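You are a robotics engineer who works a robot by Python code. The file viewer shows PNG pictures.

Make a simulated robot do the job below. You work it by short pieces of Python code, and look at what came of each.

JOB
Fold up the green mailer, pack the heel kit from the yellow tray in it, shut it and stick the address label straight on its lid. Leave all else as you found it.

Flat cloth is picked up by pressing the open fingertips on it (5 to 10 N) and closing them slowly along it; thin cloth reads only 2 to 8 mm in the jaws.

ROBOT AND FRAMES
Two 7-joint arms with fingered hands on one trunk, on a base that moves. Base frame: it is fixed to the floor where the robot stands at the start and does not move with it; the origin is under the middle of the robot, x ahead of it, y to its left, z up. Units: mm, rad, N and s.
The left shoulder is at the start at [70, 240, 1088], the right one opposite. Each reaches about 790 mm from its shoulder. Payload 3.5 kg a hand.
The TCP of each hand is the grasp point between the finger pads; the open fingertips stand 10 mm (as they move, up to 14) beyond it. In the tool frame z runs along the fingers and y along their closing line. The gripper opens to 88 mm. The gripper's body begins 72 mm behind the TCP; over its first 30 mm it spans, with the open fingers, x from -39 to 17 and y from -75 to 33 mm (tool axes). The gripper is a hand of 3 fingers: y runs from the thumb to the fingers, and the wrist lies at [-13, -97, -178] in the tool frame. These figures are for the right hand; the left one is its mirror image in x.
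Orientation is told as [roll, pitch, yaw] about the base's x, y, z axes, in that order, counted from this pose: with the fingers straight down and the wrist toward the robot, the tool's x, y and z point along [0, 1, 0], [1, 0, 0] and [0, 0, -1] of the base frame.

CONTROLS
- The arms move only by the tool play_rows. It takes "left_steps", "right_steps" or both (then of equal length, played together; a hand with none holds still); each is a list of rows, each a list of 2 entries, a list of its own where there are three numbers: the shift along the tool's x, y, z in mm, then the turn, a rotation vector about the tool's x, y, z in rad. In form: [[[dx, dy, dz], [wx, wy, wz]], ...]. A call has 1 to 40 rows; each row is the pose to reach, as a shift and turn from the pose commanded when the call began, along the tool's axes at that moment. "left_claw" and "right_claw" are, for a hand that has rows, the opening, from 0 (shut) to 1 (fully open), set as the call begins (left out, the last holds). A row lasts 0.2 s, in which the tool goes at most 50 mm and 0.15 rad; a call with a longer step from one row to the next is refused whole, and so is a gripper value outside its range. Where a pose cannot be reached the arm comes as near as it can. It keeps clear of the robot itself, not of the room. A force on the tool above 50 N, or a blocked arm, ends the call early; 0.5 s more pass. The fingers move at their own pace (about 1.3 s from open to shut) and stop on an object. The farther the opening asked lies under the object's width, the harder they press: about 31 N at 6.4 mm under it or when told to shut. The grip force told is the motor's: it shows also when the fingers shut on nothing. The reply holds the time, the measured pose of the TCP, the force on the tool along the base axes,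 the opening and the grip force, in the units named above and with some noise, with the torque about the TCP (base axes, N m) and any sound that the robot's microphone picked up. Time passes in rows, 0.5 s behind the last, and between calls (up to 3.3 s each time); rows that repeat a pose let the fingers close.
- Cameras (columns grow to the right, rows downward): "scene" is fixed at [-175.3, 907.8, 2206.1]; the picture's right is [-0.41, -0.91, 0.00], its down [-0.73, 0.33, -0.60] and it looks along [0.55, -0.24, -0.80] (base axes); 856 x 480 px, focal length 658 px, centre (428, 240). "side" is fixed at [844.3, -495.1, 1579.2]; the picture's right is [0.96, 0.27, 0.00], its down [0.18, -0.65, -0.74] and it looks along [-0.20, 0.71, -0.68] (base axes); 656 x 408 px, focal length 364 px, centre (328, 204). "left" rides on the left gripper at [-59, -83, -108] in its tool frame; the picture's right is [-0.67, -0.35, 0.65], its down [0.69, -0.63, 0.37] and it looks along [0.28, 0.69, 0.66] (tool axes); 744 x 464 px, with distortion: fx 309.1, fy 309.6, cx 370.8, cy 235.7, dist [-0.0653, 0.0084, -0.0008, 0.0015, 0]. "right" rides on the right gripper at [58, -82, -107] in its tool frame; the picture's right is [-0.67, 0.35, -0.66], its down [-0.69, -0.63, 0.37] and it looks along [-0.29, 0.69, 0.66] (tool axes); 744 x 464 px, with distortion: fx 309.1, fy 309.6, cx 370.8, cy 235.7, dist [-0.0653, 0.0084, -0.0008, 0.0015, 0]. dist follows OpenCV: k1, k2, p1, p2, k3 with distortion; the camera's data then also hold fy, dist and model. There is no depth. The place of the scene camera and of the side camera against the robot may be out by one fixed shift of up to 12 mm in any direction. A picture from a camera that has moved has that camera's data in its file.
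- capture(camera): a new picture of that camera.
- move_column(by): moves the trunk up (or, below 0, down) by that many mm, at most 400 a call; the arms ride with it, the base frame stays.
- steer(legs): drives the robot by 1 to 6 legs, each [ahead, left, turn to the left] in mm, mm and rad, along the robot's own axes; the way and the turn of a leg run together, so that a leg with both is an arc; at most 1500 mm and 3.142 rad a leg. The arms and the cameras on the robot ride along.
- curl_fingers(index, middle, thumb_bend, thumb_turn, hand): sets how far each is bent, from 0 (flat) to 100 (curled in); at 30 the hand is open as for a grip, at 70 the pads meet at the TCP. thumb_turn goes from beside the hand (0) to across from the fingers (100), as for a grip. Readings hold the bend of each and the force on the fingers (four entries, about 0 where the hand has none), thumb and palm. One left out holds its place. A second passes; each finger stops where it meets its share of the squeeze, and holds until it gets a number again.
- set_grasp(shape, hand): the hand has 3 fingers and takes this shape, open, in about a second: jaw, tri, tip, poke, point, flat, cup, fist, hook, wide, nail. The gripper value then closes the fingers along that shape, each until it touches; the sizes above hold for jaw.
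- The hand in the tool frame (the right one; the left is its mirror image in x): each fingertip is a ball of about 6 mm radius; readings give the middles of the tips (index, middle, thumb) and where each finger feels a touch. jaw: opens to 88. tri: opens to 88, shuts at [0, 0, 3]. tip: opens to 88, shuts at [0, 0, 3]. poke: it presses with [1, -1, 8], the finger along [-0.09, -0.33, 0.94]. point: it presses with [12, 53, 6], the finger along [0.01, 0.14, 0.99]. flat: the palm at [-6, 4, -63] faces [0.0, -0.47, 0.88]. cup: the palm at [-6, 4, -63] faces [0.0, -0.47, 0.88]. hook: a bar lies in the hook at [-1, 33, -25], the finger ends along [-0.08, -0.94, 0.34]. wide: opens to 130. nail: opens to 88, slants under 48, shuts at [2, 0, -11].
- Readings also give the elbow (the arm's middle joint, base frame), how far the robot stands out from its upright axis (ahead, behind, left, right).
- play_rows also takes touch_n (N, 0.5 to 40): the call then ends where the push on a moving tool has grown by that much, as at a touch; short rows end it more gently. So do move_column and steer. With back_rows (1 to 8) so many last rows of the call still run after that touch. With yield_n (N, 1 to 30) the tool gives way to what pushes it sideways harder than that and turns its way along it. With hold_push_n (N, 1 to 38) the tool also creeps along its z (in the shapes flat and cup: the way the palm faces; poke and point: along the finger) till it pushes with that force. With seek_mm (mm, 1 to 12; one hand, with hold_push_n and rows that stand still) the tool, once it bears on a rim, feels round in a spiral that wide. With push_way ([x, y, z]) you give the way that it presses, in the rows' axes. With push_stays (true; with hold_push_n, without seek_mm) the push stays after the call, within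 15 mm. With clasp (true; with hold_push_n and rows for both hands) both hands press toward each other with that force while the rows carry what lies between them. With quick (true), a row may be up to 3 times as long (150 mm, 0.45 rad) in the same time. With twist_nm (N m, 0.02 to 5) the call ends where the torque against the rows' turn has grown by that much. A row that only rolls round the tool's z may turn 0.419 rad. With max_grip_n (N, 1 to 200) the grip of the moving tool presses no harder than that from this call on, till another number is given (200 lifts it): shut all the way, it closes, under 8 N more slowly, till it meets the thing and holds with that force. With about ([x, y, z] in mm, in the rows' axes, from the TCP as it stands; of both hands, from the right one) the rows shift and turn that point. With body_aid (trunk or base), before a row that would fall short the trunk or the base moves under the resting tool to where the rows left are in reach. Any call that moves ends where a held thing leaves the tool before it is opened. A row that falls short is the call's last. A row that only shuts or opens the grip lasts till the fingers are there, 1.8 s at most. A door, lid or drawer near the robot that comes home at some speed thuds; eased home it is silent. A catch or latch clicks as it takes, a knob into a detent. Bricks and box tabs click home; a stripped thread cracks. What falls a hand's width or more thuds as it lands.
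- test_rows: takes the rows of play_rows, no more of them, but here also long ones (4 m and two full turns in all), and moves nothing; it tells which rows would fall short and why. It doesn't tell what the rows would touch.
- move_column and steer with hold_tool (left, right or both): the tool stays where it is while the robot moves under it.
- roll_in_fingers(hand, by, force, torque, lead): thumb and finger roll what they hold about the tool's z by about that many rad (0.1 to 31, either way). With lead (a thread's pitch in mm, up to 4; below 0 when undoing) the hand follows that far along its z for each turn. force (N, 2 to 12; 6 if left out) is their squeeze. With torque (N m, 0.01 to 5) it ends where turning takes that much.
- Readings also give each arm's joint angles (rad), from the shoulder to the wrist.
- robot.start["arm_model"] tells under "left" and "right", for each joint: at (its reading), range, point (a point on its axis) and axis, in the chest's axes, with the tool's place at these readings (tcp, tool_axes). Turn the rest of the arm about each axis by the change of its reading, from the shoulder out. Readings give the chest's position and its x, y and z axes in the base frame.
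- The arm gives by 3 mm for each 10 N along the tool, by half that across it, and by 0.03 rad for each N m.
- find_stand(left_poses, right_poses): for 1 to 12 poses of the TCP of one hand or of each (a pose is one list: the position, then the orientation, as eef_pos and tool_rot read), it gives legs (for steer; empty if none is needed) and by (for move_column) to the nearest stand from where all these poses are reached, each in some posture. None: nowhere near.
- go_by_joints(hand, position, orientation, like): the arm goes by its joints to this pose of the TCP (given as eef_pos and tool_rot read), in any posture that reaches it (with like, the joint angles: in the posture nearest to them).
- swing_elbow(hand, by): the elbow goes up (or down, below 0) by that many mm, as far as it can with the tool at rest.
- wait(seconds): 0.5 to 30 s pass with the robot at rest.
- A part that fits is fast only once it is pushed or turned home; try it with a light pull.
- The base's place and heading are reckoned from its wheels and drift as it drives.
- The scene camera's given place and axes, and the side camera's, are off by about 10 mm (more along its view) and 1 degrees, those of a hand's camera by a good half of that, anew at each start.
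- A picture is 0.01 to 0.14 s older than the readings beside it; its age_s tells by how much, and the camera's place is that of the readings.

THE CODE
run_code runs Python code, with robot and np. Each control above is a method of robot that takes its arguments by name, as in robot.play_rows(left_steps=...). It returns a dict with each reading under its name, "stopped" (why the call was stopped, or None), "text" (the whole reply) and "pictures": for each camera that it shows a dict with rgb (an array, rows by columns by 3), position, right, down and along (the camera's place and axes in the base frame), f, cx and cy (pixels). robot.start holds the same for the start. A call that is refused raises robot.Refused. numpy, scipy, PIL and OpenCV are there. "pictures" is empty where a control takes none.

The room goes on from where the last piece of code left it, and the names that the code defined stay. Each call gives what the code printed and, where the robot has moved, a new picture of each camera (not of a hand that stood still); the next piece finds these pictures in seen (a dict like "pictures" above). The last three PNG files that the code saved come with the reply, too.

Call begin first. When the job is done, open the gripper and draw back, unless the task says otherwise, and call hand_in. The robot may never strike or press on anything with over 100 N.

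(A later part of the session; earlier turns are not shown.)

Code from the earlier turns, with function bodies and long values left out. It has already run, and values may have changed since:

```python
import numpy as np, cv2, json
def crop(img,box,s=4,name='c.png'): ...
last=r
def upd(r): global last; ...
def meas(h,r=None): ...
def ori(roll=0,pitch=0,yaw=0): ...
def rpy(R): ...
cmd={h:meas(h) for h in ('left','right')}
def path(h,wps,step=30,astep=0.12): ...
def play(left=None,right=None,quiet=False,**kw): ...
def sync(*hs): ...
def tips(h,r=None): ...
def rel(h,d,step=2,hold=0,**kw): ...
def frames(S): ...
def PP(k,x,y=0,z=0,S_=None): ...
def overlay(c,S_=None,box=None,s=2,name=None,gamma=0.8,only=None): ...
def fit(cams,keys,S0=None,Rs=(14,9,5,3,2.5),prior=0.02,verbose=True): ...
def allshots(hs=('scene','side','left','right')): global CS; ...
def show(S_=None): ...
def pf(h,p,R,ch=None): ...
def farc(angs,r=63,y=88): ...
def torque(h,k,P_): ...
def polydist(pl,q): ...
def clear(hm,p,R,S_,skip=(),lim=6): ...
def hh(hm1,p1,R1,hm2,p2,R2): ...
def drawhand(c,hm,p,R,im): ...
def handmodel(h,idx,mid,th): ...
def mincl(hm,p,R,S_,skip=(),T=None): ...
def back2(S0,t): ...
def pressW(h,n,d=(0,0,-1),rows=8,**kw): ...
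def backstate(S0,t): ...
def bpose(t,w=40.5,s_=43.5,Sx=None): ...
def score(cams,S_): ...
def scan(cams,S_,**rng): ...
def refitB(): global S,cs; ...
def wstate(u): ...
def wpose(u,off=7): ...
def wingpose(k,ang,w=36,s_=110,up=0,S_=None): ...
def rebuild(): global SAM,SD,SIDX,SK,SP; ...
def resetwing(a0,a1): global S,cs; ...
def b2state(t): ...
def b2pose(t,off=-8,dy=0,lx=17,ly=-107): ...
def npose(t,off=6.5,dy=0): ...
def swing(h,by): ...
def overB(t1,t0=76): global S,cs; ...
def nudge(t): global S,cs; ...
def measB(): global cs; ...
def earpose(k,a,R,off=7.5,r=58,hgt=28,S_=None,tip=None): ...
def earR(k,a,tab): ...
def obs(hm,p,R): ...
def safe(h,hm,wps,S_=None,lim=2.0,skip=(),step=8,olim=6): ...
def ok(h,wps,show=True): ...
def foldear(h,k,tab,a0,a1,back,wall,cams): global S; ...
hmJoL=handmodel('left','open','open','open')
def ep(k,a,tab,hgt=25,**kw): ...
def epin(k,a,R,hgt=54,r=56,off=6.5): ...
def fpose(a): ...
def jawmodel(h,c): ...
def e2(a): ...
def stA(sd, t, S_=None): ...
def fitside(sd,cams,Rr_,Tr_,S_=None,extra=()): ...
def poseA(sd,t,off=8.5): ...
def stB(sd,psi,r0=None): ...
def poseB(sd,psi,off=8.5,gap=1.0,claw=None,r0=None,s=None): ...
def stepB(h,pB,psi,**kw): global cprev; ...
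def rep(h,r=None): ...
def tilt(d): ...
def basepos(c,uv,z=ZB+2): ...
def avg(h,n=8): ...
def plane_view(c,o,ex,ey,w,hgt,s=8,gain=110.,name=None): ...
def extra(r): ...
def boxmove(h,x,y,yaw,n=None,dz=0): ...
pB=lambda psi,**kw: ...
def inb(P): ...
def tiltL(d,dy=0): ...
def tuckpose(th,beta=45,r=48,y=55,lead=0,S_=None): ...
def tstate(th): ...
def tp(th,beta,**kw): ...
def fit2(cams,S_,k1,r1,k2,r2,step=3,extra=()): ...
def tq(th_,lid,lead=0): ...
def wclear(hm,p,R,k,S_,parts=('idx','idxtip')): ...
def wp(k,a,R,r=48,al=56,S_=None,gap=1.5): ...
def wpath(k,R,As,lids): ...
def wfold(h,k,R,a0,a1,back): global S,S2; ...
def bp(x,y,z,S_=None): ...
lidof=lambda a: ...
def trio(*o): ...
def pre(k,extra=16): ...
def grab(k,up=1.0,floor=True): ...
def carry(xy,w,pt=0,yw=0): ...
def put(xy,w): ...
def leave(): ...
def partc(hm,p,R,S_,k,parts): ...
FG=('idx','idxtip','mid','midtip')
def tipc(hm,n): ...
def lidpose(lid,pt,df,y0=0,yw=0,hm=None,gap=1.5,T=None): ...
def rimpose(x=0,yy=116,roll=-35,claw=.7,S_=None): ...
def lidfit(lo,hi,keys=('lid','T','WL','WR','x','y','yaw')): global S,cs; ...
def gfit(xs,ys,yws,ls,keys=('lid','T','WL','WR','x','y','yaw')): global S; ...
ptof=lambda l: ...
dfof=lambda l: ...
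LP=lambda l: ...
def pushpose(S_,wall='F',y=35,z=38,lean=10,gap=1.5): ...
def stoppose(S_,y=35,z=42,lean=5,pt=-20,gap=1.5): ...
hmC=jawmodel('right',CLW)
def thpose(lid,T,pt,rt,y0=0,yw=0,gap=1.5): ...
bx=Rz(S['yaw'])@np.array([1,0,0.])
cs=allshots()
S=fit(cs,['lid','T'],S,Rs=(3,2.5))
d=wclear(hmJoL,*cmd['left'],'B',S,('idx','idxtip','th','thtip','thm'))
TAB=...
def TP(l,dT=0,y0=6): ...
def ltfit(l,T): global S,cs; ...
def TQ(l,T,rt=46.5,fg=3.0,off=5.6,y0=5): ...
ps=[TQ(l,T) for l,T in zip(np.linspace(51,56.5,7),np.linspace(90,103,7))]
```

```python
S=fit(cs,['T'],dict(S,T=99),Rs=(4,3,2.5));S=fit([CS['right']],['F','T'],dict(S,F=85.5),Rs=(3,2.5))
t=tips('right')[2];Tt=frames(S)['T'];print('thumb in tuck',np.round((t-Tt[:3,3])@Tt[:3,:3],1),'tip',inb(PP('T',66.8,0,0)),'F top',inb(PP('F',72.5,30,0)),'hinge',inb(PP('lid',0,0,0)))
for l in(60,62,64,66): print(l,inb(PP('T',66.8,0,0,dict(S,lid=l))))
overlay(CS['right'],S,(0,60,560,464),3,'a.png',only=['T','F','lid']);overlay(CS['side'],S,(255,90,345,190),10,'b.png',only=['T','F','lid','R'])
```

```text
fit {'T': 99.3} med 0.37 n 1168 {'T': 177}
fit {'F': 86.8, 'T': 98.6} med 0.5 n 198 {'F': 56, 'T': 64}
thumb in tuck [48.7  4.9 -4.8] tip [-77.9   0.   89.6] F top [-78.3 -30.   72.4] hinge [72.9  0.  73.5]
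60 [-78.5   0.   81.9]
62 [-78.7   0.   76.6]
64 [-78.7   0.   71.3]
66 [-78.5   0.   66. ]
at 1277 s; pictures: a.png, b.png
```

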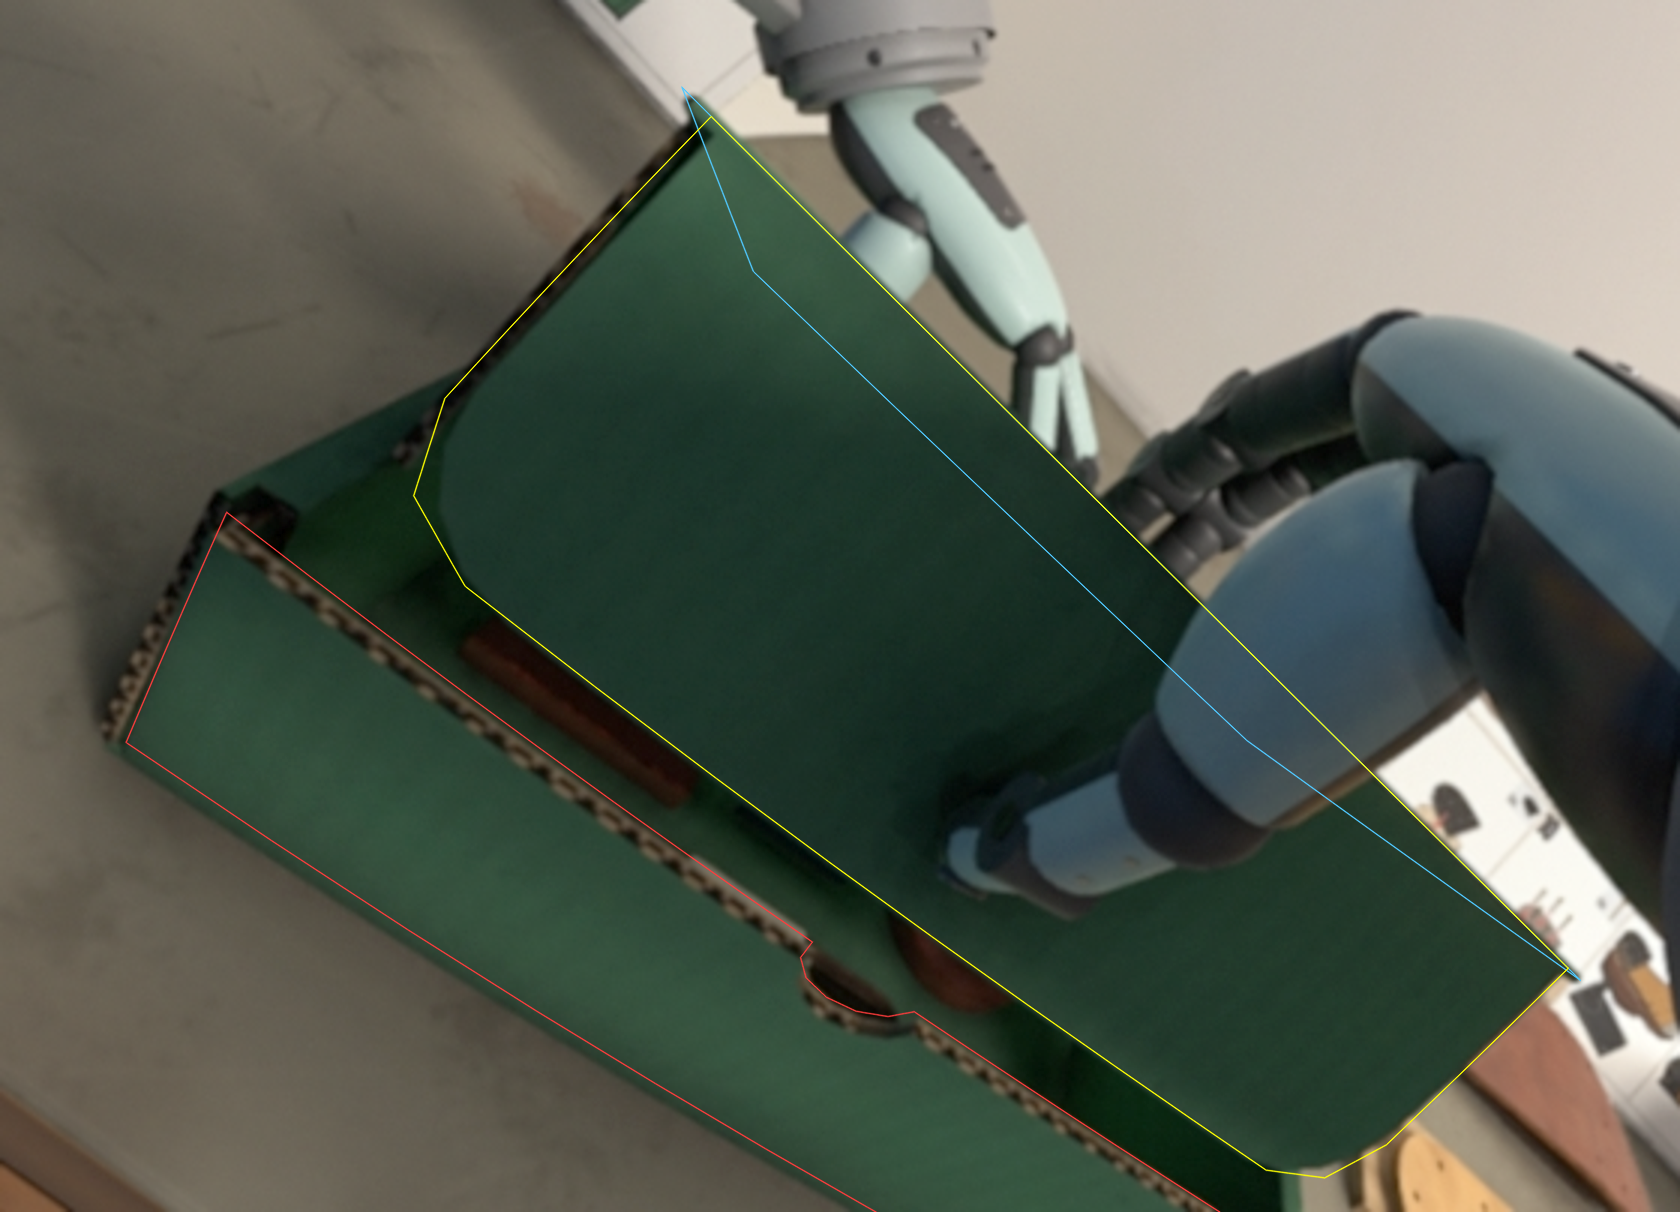

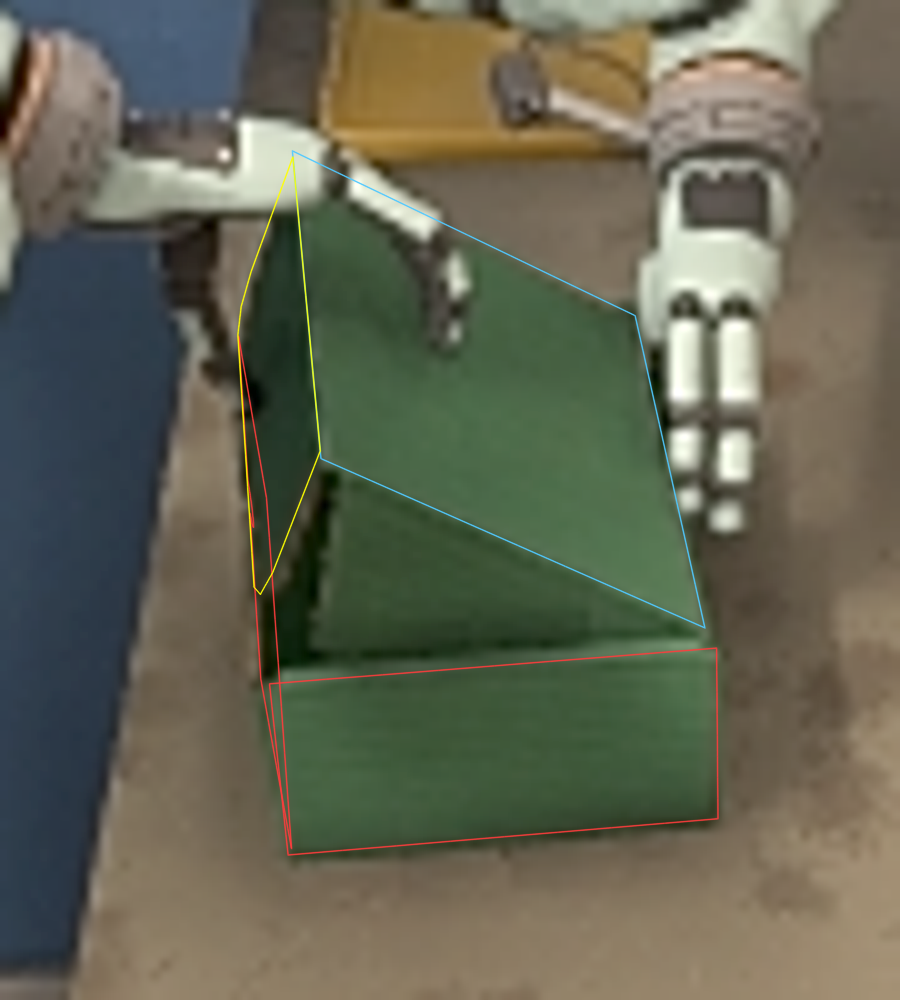

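```python
sync('right');S['T']=99.
kw=dict(rt=48.5,off=5.0,fg=1.5)
p_,R_=TQ(S['lid'],S['T'],**kw);dP=cmd['right'][0]-p_;print(dP,rpy(R_))
ps=[TQ(l,T,**kw) for l,T in [(57.5,100.5),(58,102),(59,103.2),(60.5,103.5),(62,103.5),(63.5,103.5),(65,103.3),(66,103)]];ps=[(p+dP,R) for p,R in ps]
print(clear(hmC,*ps[-1],dict(S,lid=66,T=103),lim=8))
play(right=ps+[ps[-1]]*3,touch_n=5);rep('left')
cs=allshots();S=fit(cs,['lid','x','y','yaw'],dict(S,lid=65.5,T=102.5),Rs=(5,3,2.5));S=fit(cs,['lid','T'],S,Rs=(3,2.5))
t=tips('right')[2];Tt=frames(S)['T'];print('thumb in tuck',np.round((t-Tt[:3,3])@Tt[:3,:3],1),'tip',inb(PP('T',66.8,0,0)),[inb(t) for t in tips('right')])
crop((255*(CS['right']['rgb']/255.)**.6),(0,60,560,464),3,'a.png');_=overlay(CS['side'],S,(255,90,345,190),10,'b.png',only=['T','F','lid','R'])
```

```text
[ 0.8  1.9 -0.9] [  0.  -21.5   7.1]
{'thtip/F': 5.7, 'midtip/lid': 0.9, 'idxtip/lid': 0.9, 'th/T': 7.5, 'thtip/T': -4.3}
t=1280.1 stopped=None robotB [ 57.5 393.2  -0.1] out [684.0, 263.0, 381.0, 358.0] trunk [-193.0, 261.0]
  right p [544.8 405.9 905.2] rpy [ -0.1 -30.1   7.3] F [-2.5  0.5  1.2] open 60.3 gf 0.1 ff [0.0, 0.1, 0.0, 0.1, 3.0, 0.1] elb [ 439.2   99.4 1083.3]
  >> right joints allow a turn about the tool's z of: [1.047, -3.142]
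  F [ 3.   0.2 -1.3] open 76.2 gf 0.1 ff [2.1, 0.1, 0.1, 0.0, 0.9, 0.0] tips [ 49.9  50.  -45.8] None {}
fit {'lid': 65.7, 'x': 587.4, 'y': 404.6, 'yaw': 6.9} med 0.32 n 1175 {'lid': 257}
fit {'lid': 65.7, 'T': 102.4} med 0.3 n 1170 {'lid': 256, 'T': 149}
thumb in tuck [49.9  6.7 -1.4] tip [-74.3   0.   65.8] [array([ -9.7,  11.4, 119. ]), array([ -8.8,  -2.3, 119.4]), array([-72.4,   6.7,  82.6])]
at 1283 s; pictures: scene, right, left, side, a.png, b.png
```

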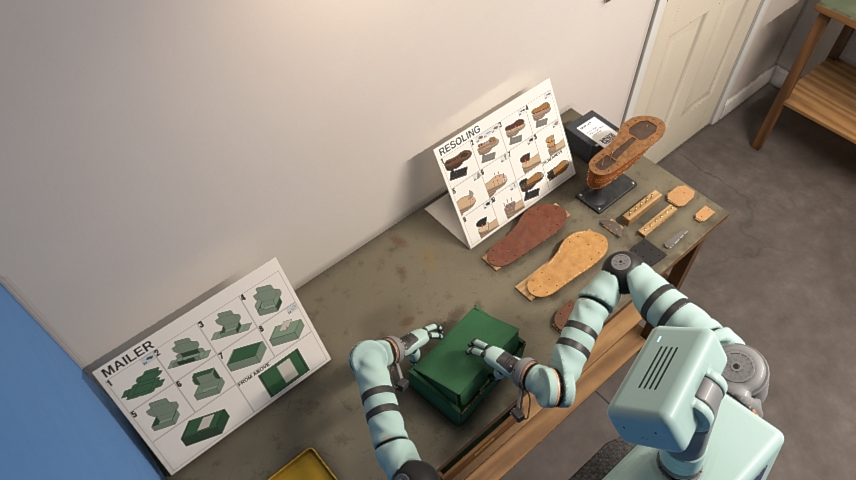

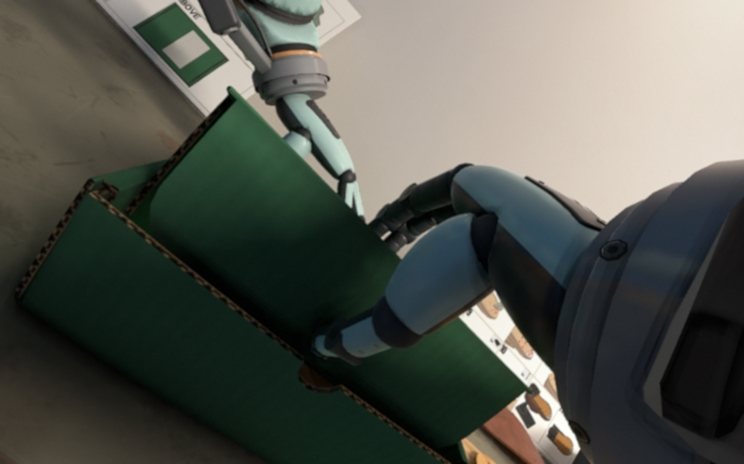

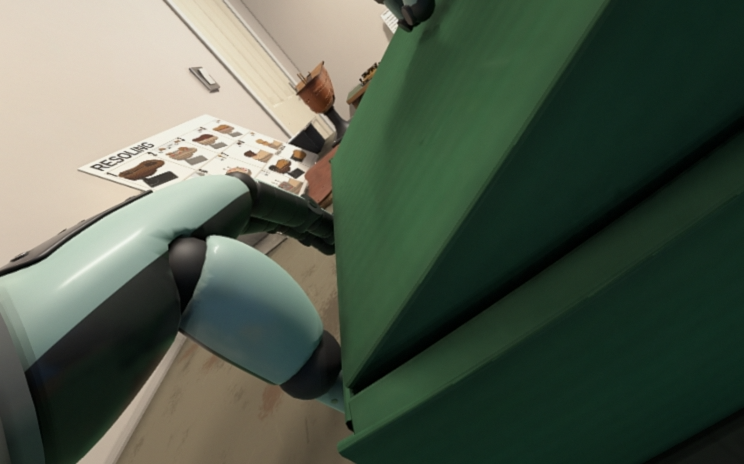

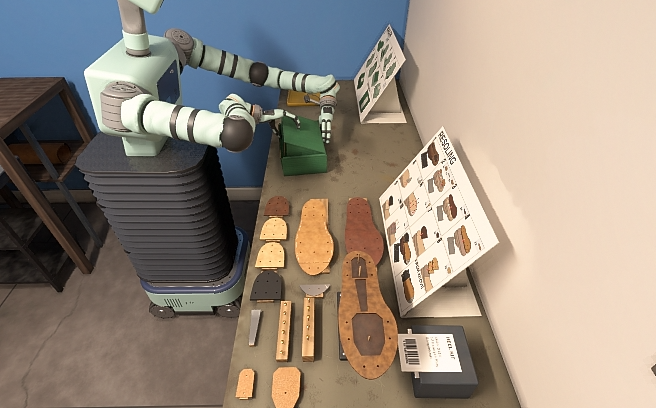

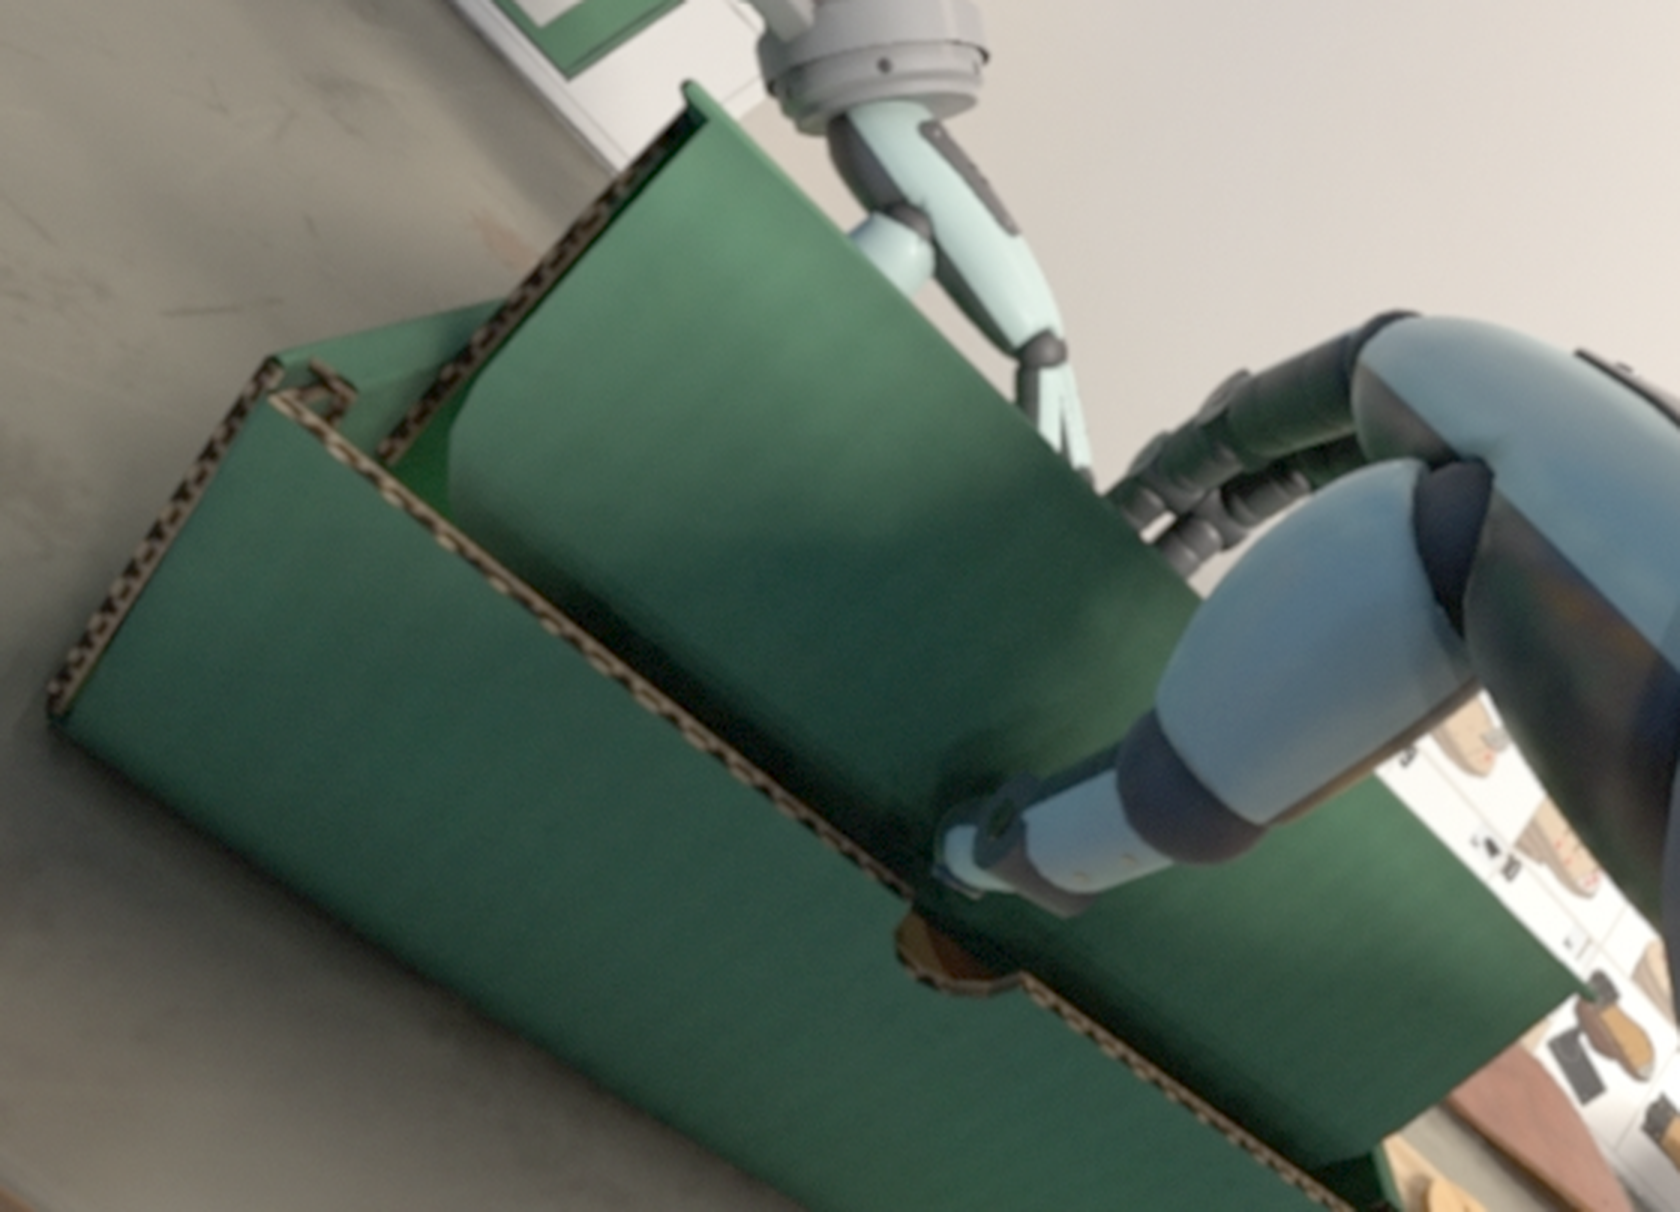

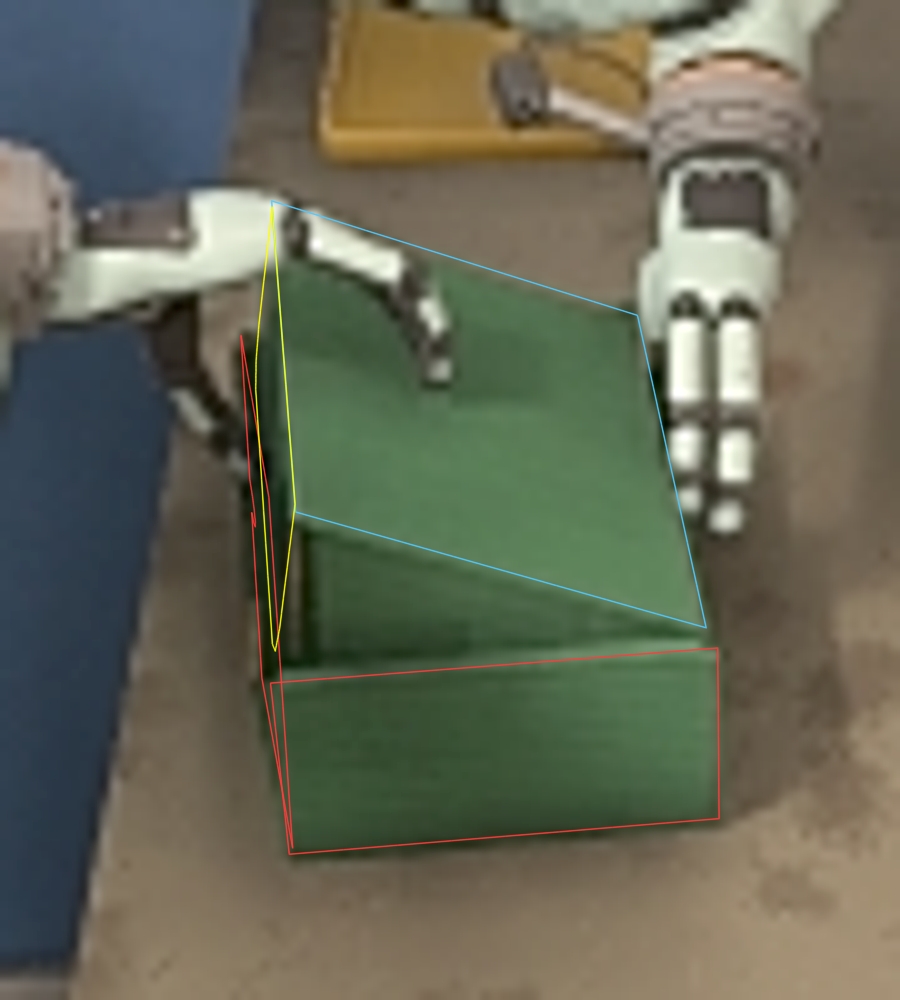

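```python
sync('right');tm=np.array(last['right_fingertips'])[:2].mean(0);p,R=cmd['right'];c0=p+R@tm
def FP(dz,pt,dx=0): R=ori(0,pt,S['yaw']);return (c0+[dx,0,dz]-R@tm,R)
seq=[(-1.5,-28.5),(-3,-26),(-4.5,-23),(-6,-19),(-8,-15),(-10,-11),(-12,-7),(-14,-3),(-17,0),(-20,2)]
ps=[FP(*s_) for s_ in seq];print(ok('right',ps),[inb(p+R@tipc(hmC,'thtip')).tolist() for p,R in ps[::3]])
play(right=ps+[ps[-1]]*2,touch_n=10);rep('left');print(extra(last))
cs=allshots();S=scan(cs,dict(S,T=95),lid=(68,84,1));S=fit(cs,['lid','x','y','yaw'],S,Rs=(5,3,2.5))
crop((255*(CS['right']['rgb']/255.)**.6),(0,60,560,464),3,'a.png');_=overlay(CS['side'],S,(255,90,345,190),10,'b.png',only=['T','F','lid','R'])
```

```text
True [[-73.5, 6.6, 83.4], [-78.3, 6.6, 90.0], [-81.6, 6.6, 98.8], [-82.0, 6.6, 102.2]]
t=1287.7 stopped=None robotB [ 57.5 393.2  -0.1] out [684.0, 263.0, 380.0, 350.0] trunk [-193.0, 261.0]
  right p [541.8 406.7 907.4] rpy [0.2 1.4 6.8] F [ 0.4 -0.2  3.1] open 60.4 gf 0.1 ff [0.0, 2.9, 0.0, 0.0, 0.0, 0.0] elb [ 438.6   97.1 1124.2]
  >> right joints allow a turn about the tool's z of: [1.047, -2.793]
  F [ 1.1 -0.8 -0.4] open 85.3 gf 0.1 ff [0.6, 0.1, 0.0, 0.0, 0.0, 0.0] tips [ 42.3  50.  -49.7] None {}
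[]
scan {'lid': 76.0}
fit {'lid': 75.3, 'x': 585.6, 'y': 403.8, 'yaw': 7.0} med 0.31 n 1270 {'lid': 301}
at 1288 s; pictures: scene, right, left, side, a.png, b.png
```

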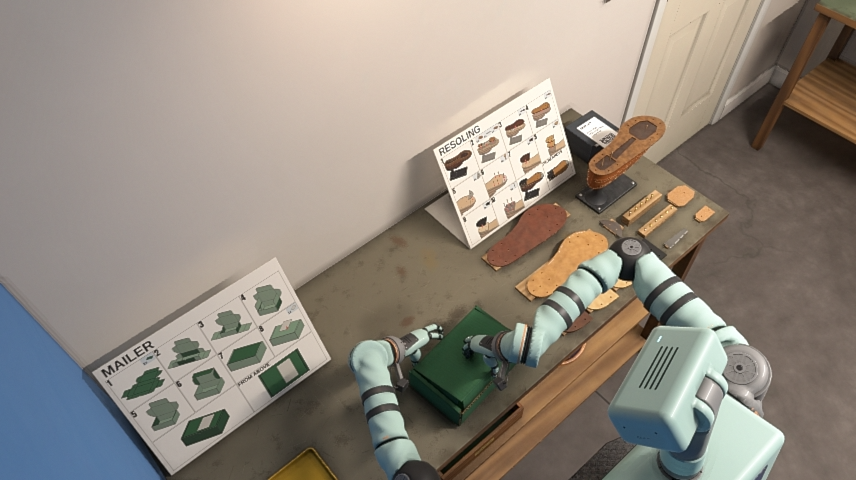

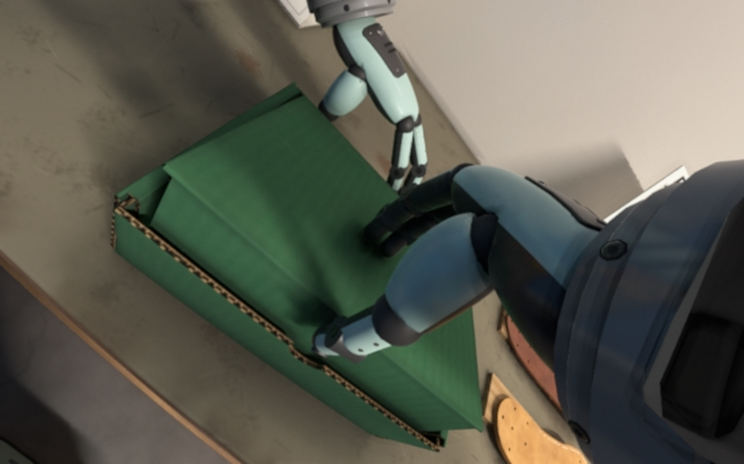

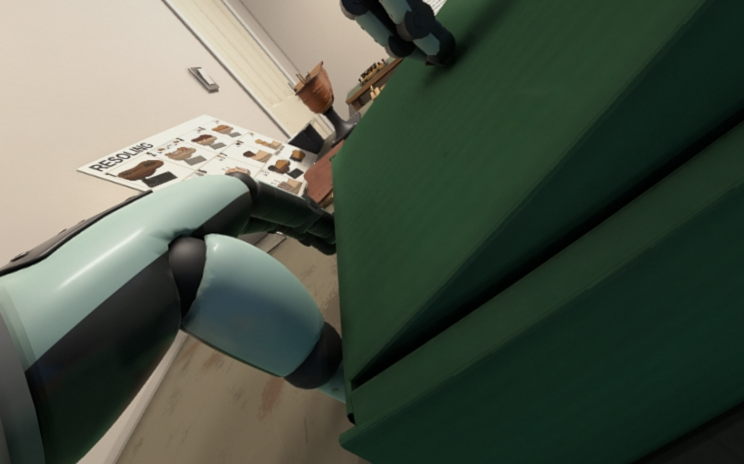

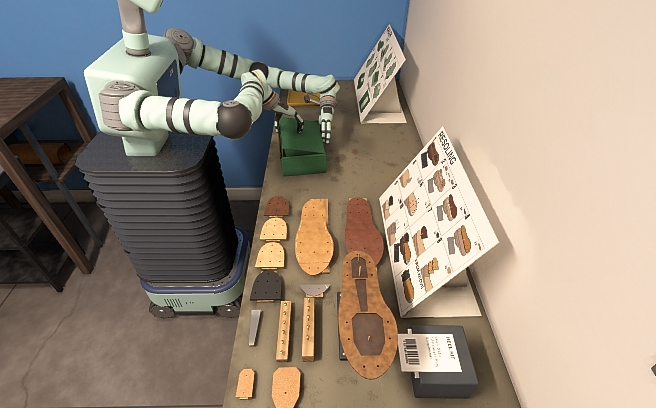

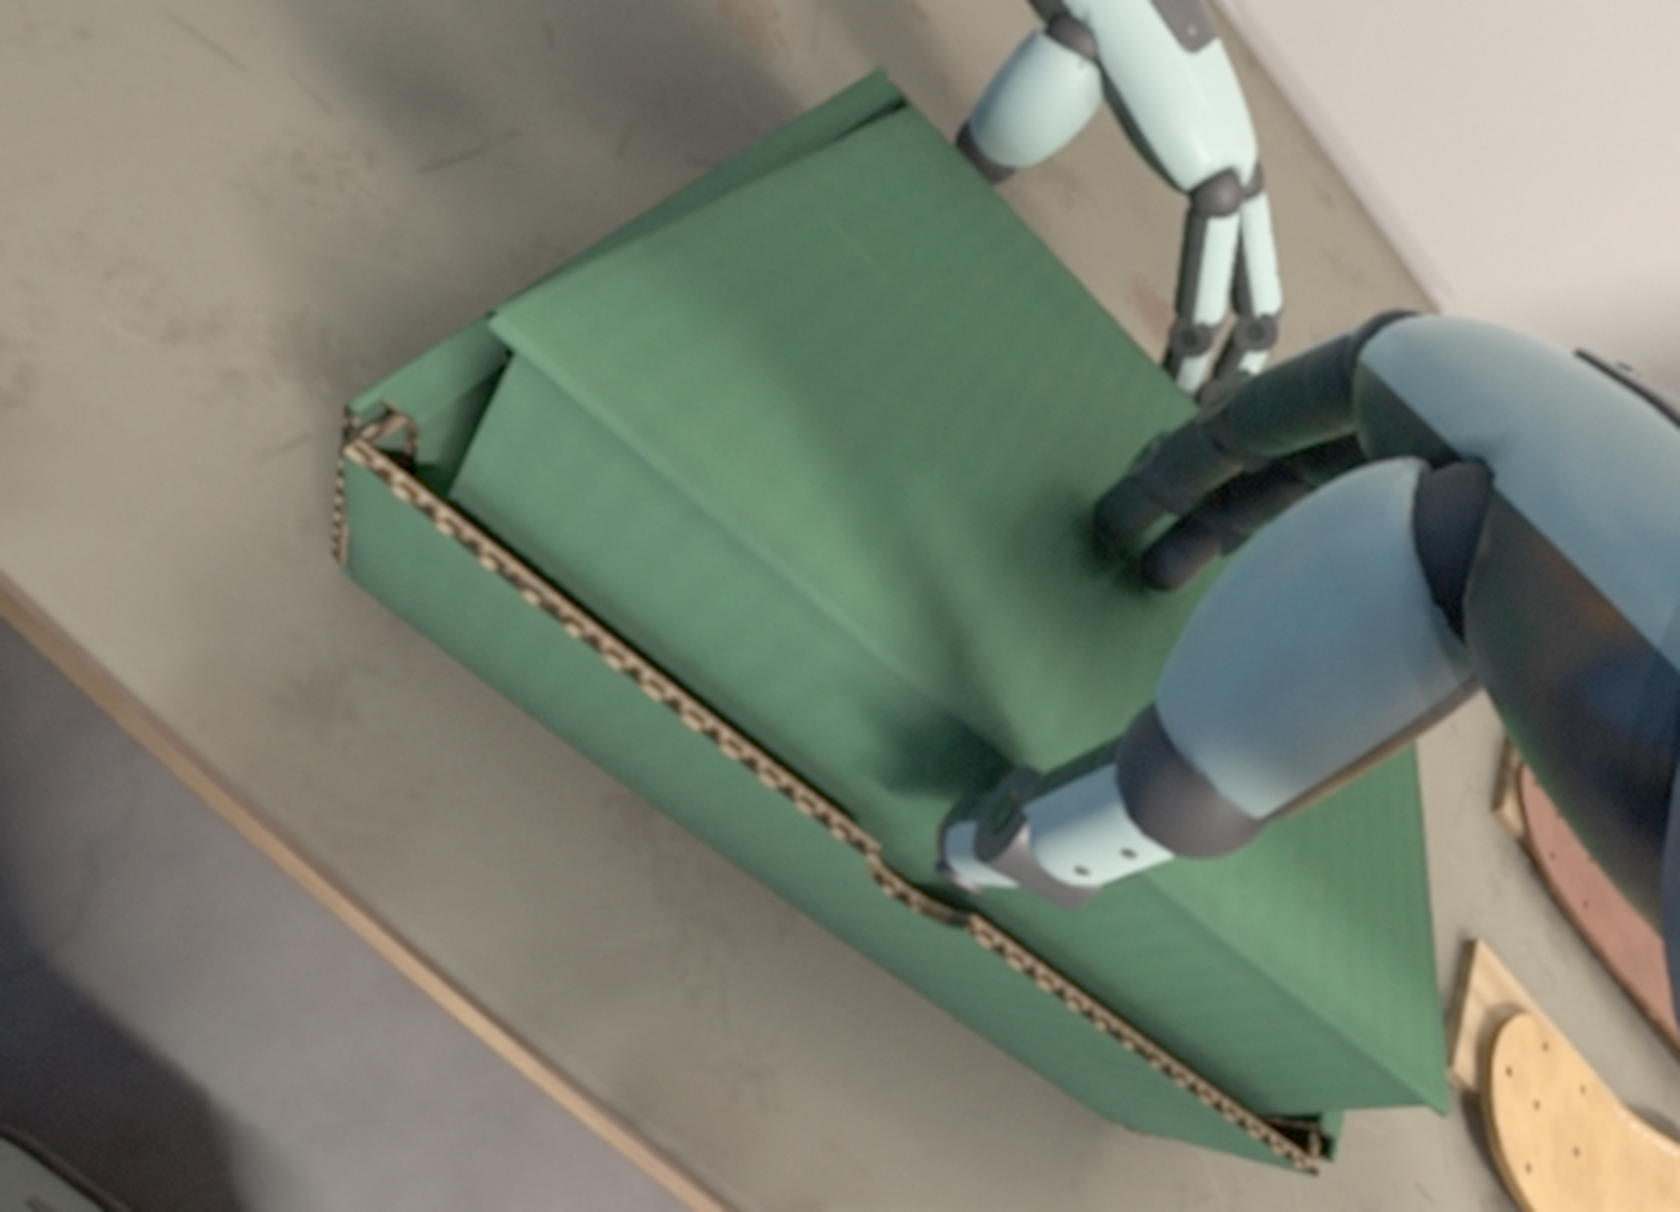

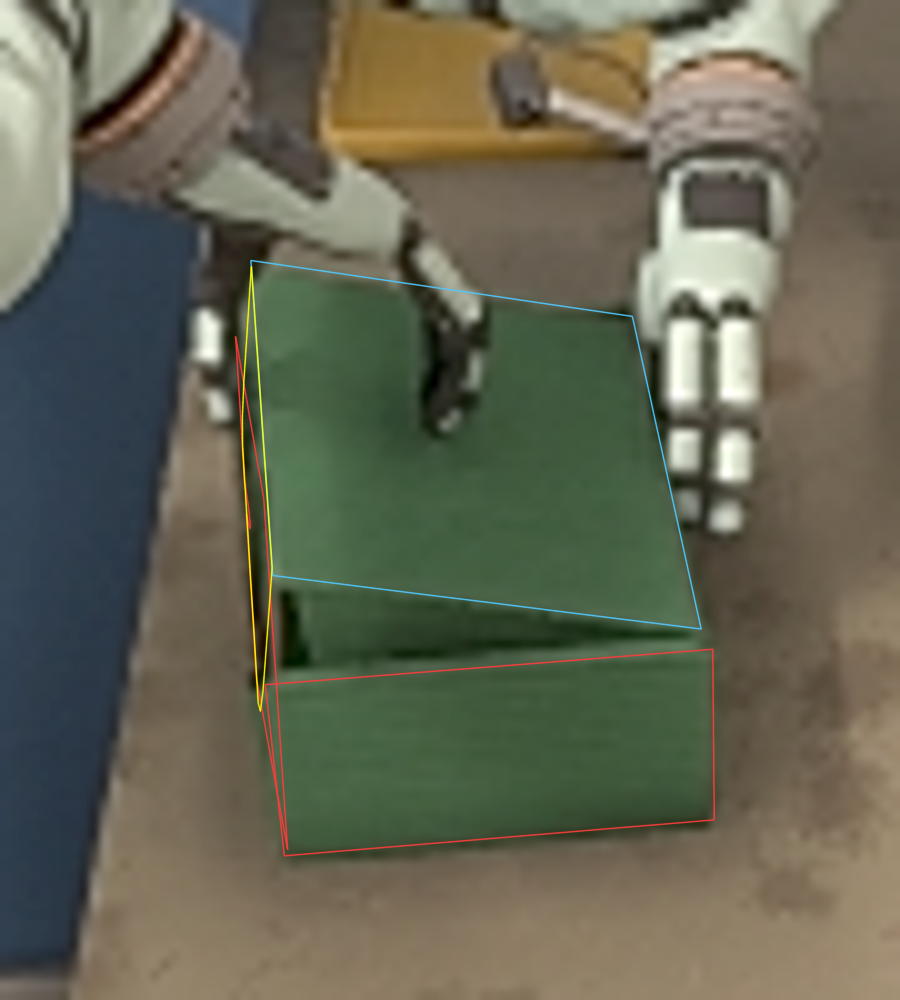

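```python
seq=[(-22,4),(-24,6)]+[(-z,6) for z in np.arange(25.5,46,1.5)]
r=play(right=[FP(*s_) for s_ in seq],touch_n=6);rep('right');print(extra(r),[inb(t) for t in tips('right')])
cs=allshots();S=scan(cs,dict(S,T=87),lid=(80,95,1));S=fit(cs,['lid','x','y','yaw'],S,Rs=(5,3,2.5))
crop((255*(CS['right']['rgb']/255.)**.6),(0,60,560,464),3,'a.png');_=overlay(CS['side'],S,(255,90,345,190),10,'b.png',only=['T','F','lid','R'])
```

```text
t=1291.6 stopped=stopped in row 16 (right hand): the force on the tool changed by as much as was asked; the commanded pose now lies on the row's line, as far along as the tool got robotB [ 57.5 393.2  -0.1] out [684.0, 263.0, 380.0, 348.0] trunk [-194.0, 261.0]
  right p [541.3 406.4 886.8] rpy [0.1 5.  6.9] F [-0.1  0.4  1.2] open 61.2 gf 0.0 ff [0.3, 2.2, 0.0, 0.0, 0.0, 0.1] elb [ 441.6   98.6 1112.3]
  >> right joints allow a turn about the tool's z of: [1.222, -2.618]
  >> stopped in row 16 (right hand): the force on the tool changed by as much as was asked; the commanded pose now lies on the row's line, as far along as the tool got
  F [-0.1  0.4  1.2] open 61.2 gf 0.0 ff [0.3, 2.2, 0.0, 0.0, 0.0, 0.1] tips [ 36.1  35.8 -37. ] stopped in row 16 (right hand): the force on the tool changed by as much as was asked; the commanded pose now lies on the row's line, as far along as the tool got {}
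["stopped in row 16 (right hand): the force on the tool changed by as much as was asked; the commanded pose now lies on the row's line, as far along as the tool got"] [array([-7.9, 13.4, 78.8]), array([-8.3, -0.6, 78.3]), array([-80.8,   8.2,  84.5])]
scan {'lid': 91.0}
fit {'lid': 91.3, 'x': 585.3, 'y': 403.0, 'yaw': 7.1} med 0.3 n 1525 {'lid': 313}
at 1292 s; pictures: scene, right, side, a.png, b.png
```

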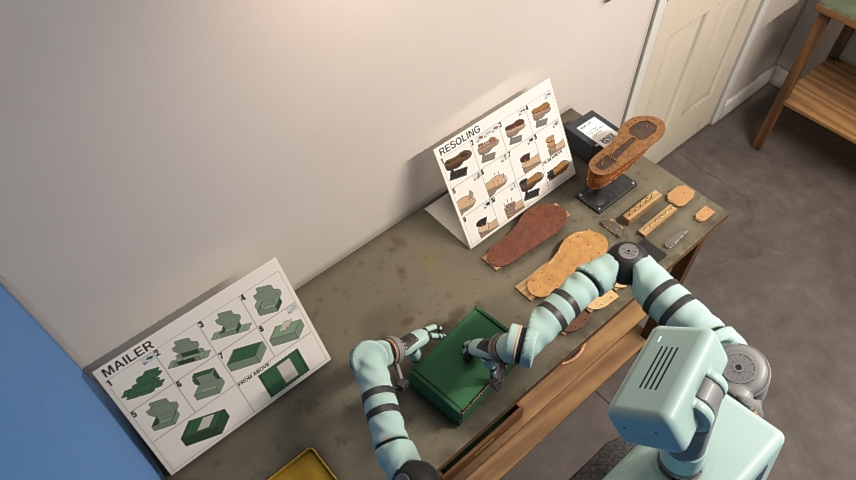

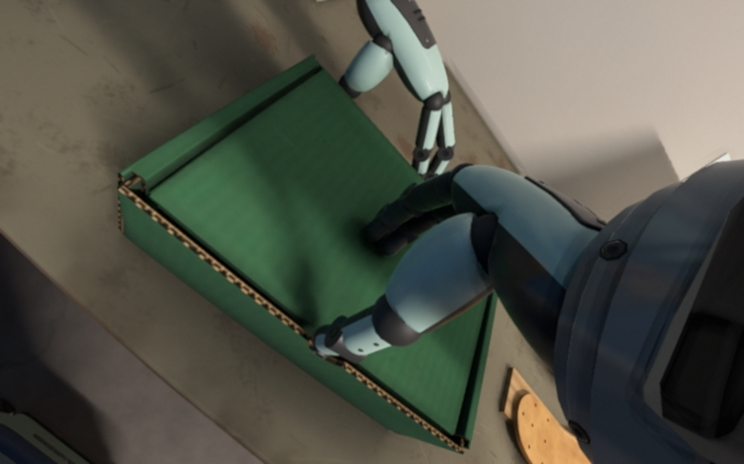

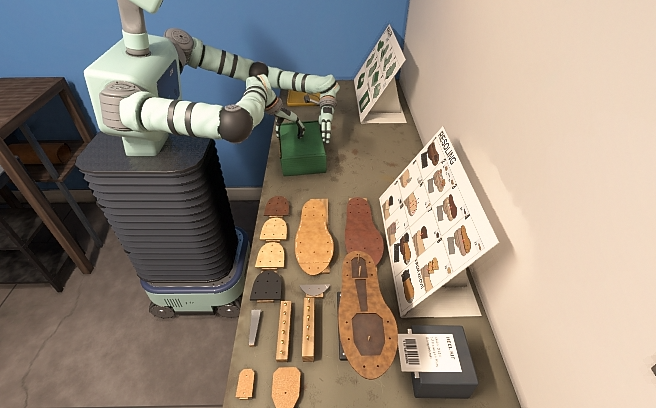

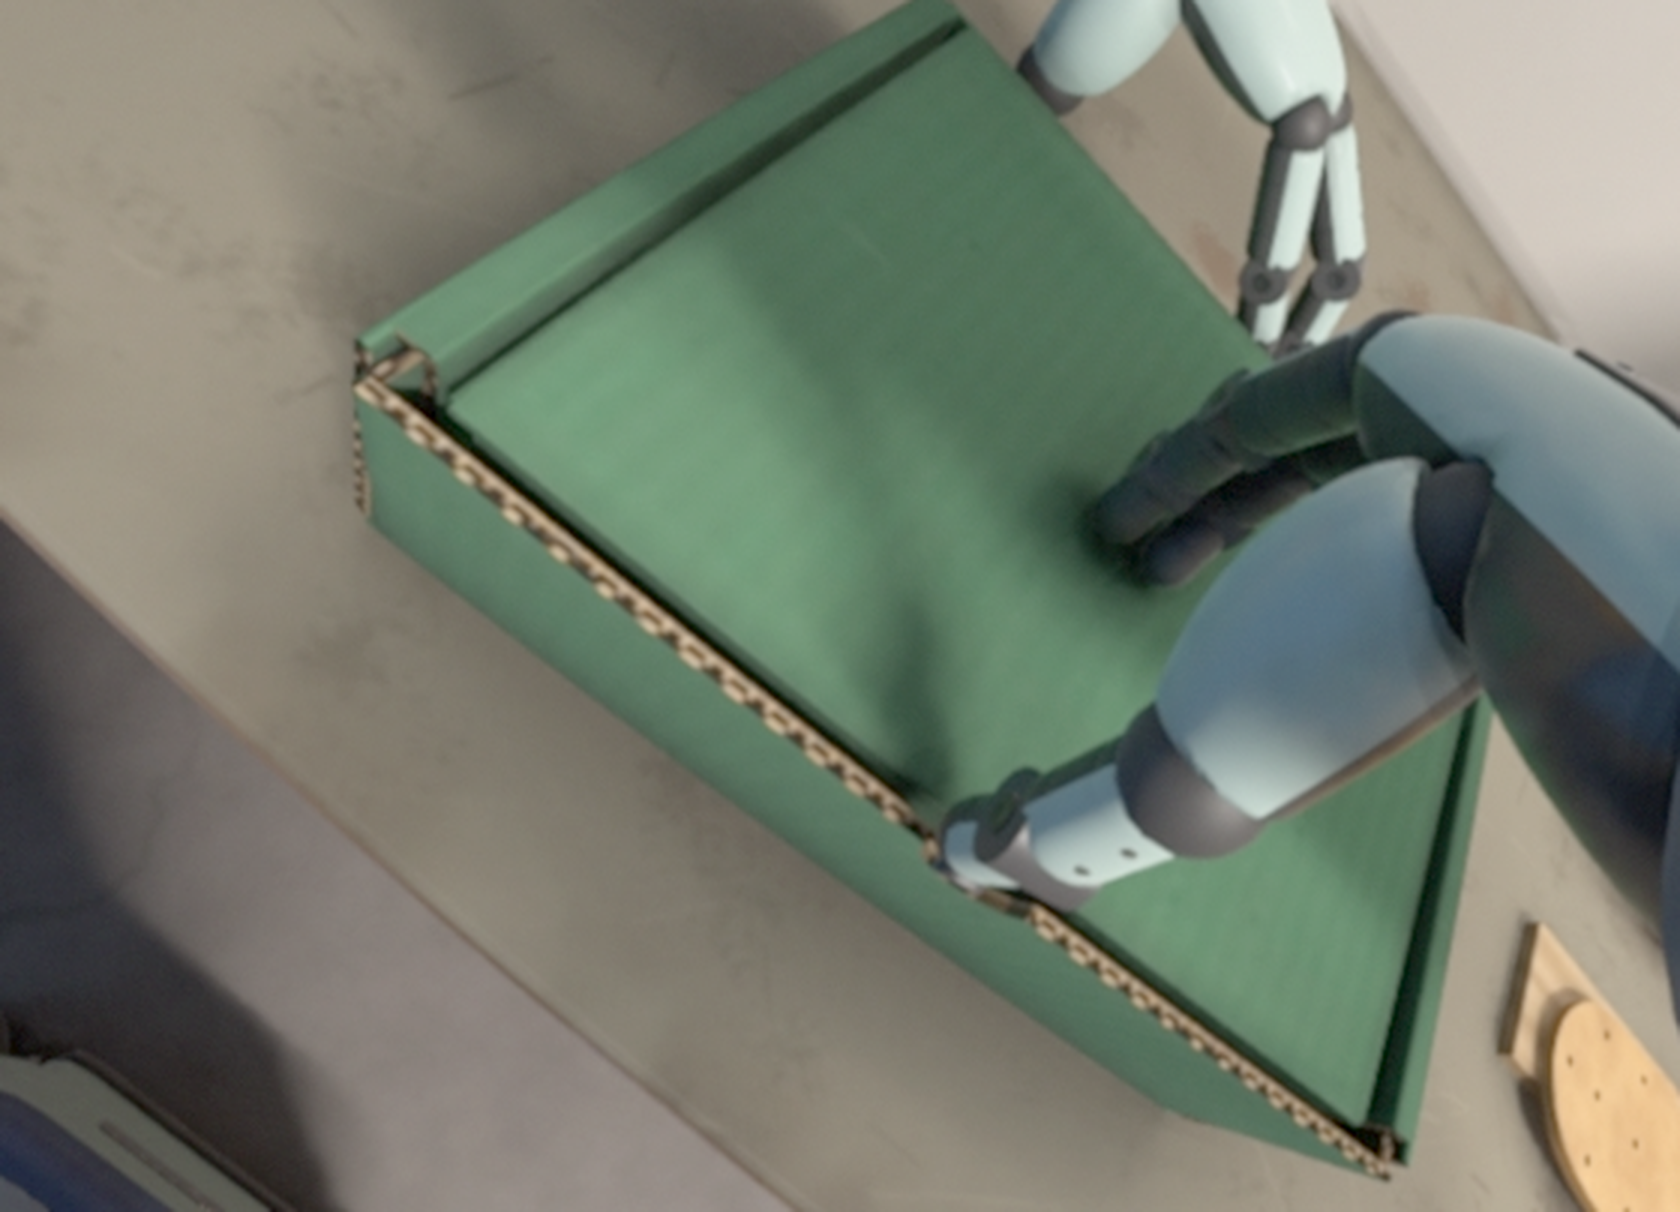

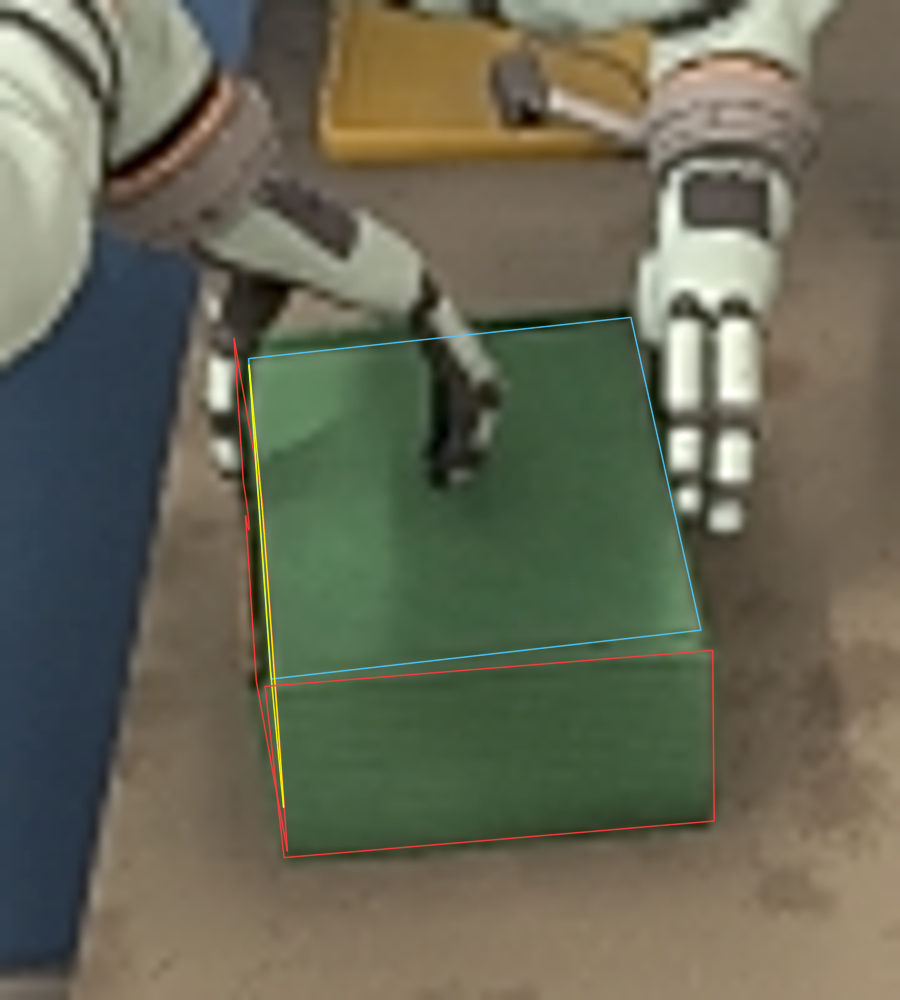

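```python
sync('right');upd(robot.wait(seconds=8));rep('right')
for i in range(3):
    rel('right',[0,0,3],step=1,hold=2,quiet=True);print(inb(tips('right')[1]),last['right_finger forces'],extra(last))
rel('right',[0,0,14],step=2,hold=2,quiet=True);print(inb(tips('right')[1]),last['right_finger forces'])
cs=allshots();S=scan(cs,S,lid=(74,95,1));S=fit(cs,['lid','x','y','yaw'],S,Rs=(5,3,2.5))
crop((255*(CS['right']['rgb']/255.)**.6),(0,60,560,464),3,'a.png');_=overlay(CS['side'],S,(255,90,345,190),10,'b.png',only=['T','F','lid','R'])
```

```text
F [-0.7 -0.5  3.5] open 60.7 gf 0.1 ff [0.0, 3.3, 0.0, 0.0, 0.0, 0.0] tips [ 35.3  35.8 -37. ] None {}
[-6.7  0.2 81.4] [0.0, 0.0, 0.1, 0.0, 0.0, 0.0] []
[-7.8  0.2 84.1] [0.1, 0.0, 0.1, 0.1, 0.0, 0.0] []
[-7.2 -0.3 87.1] [0.1, 0.0, 0.0, 0.0, 0.0, 0.0] []
[ -6.5   0.3 100.2] [0.0, 0.0, 0.1, 0.0, 0.0, 0.0]
scan {'lid': 91.0}
fit {'lid': 91.2, 'x': 584.5, 'y': 403.1, 'yaw': 7.2} med 0.39 n 1530 {'lid': 315}
at 1305 s; pictures: scene, right, side, a.png, b.png
```

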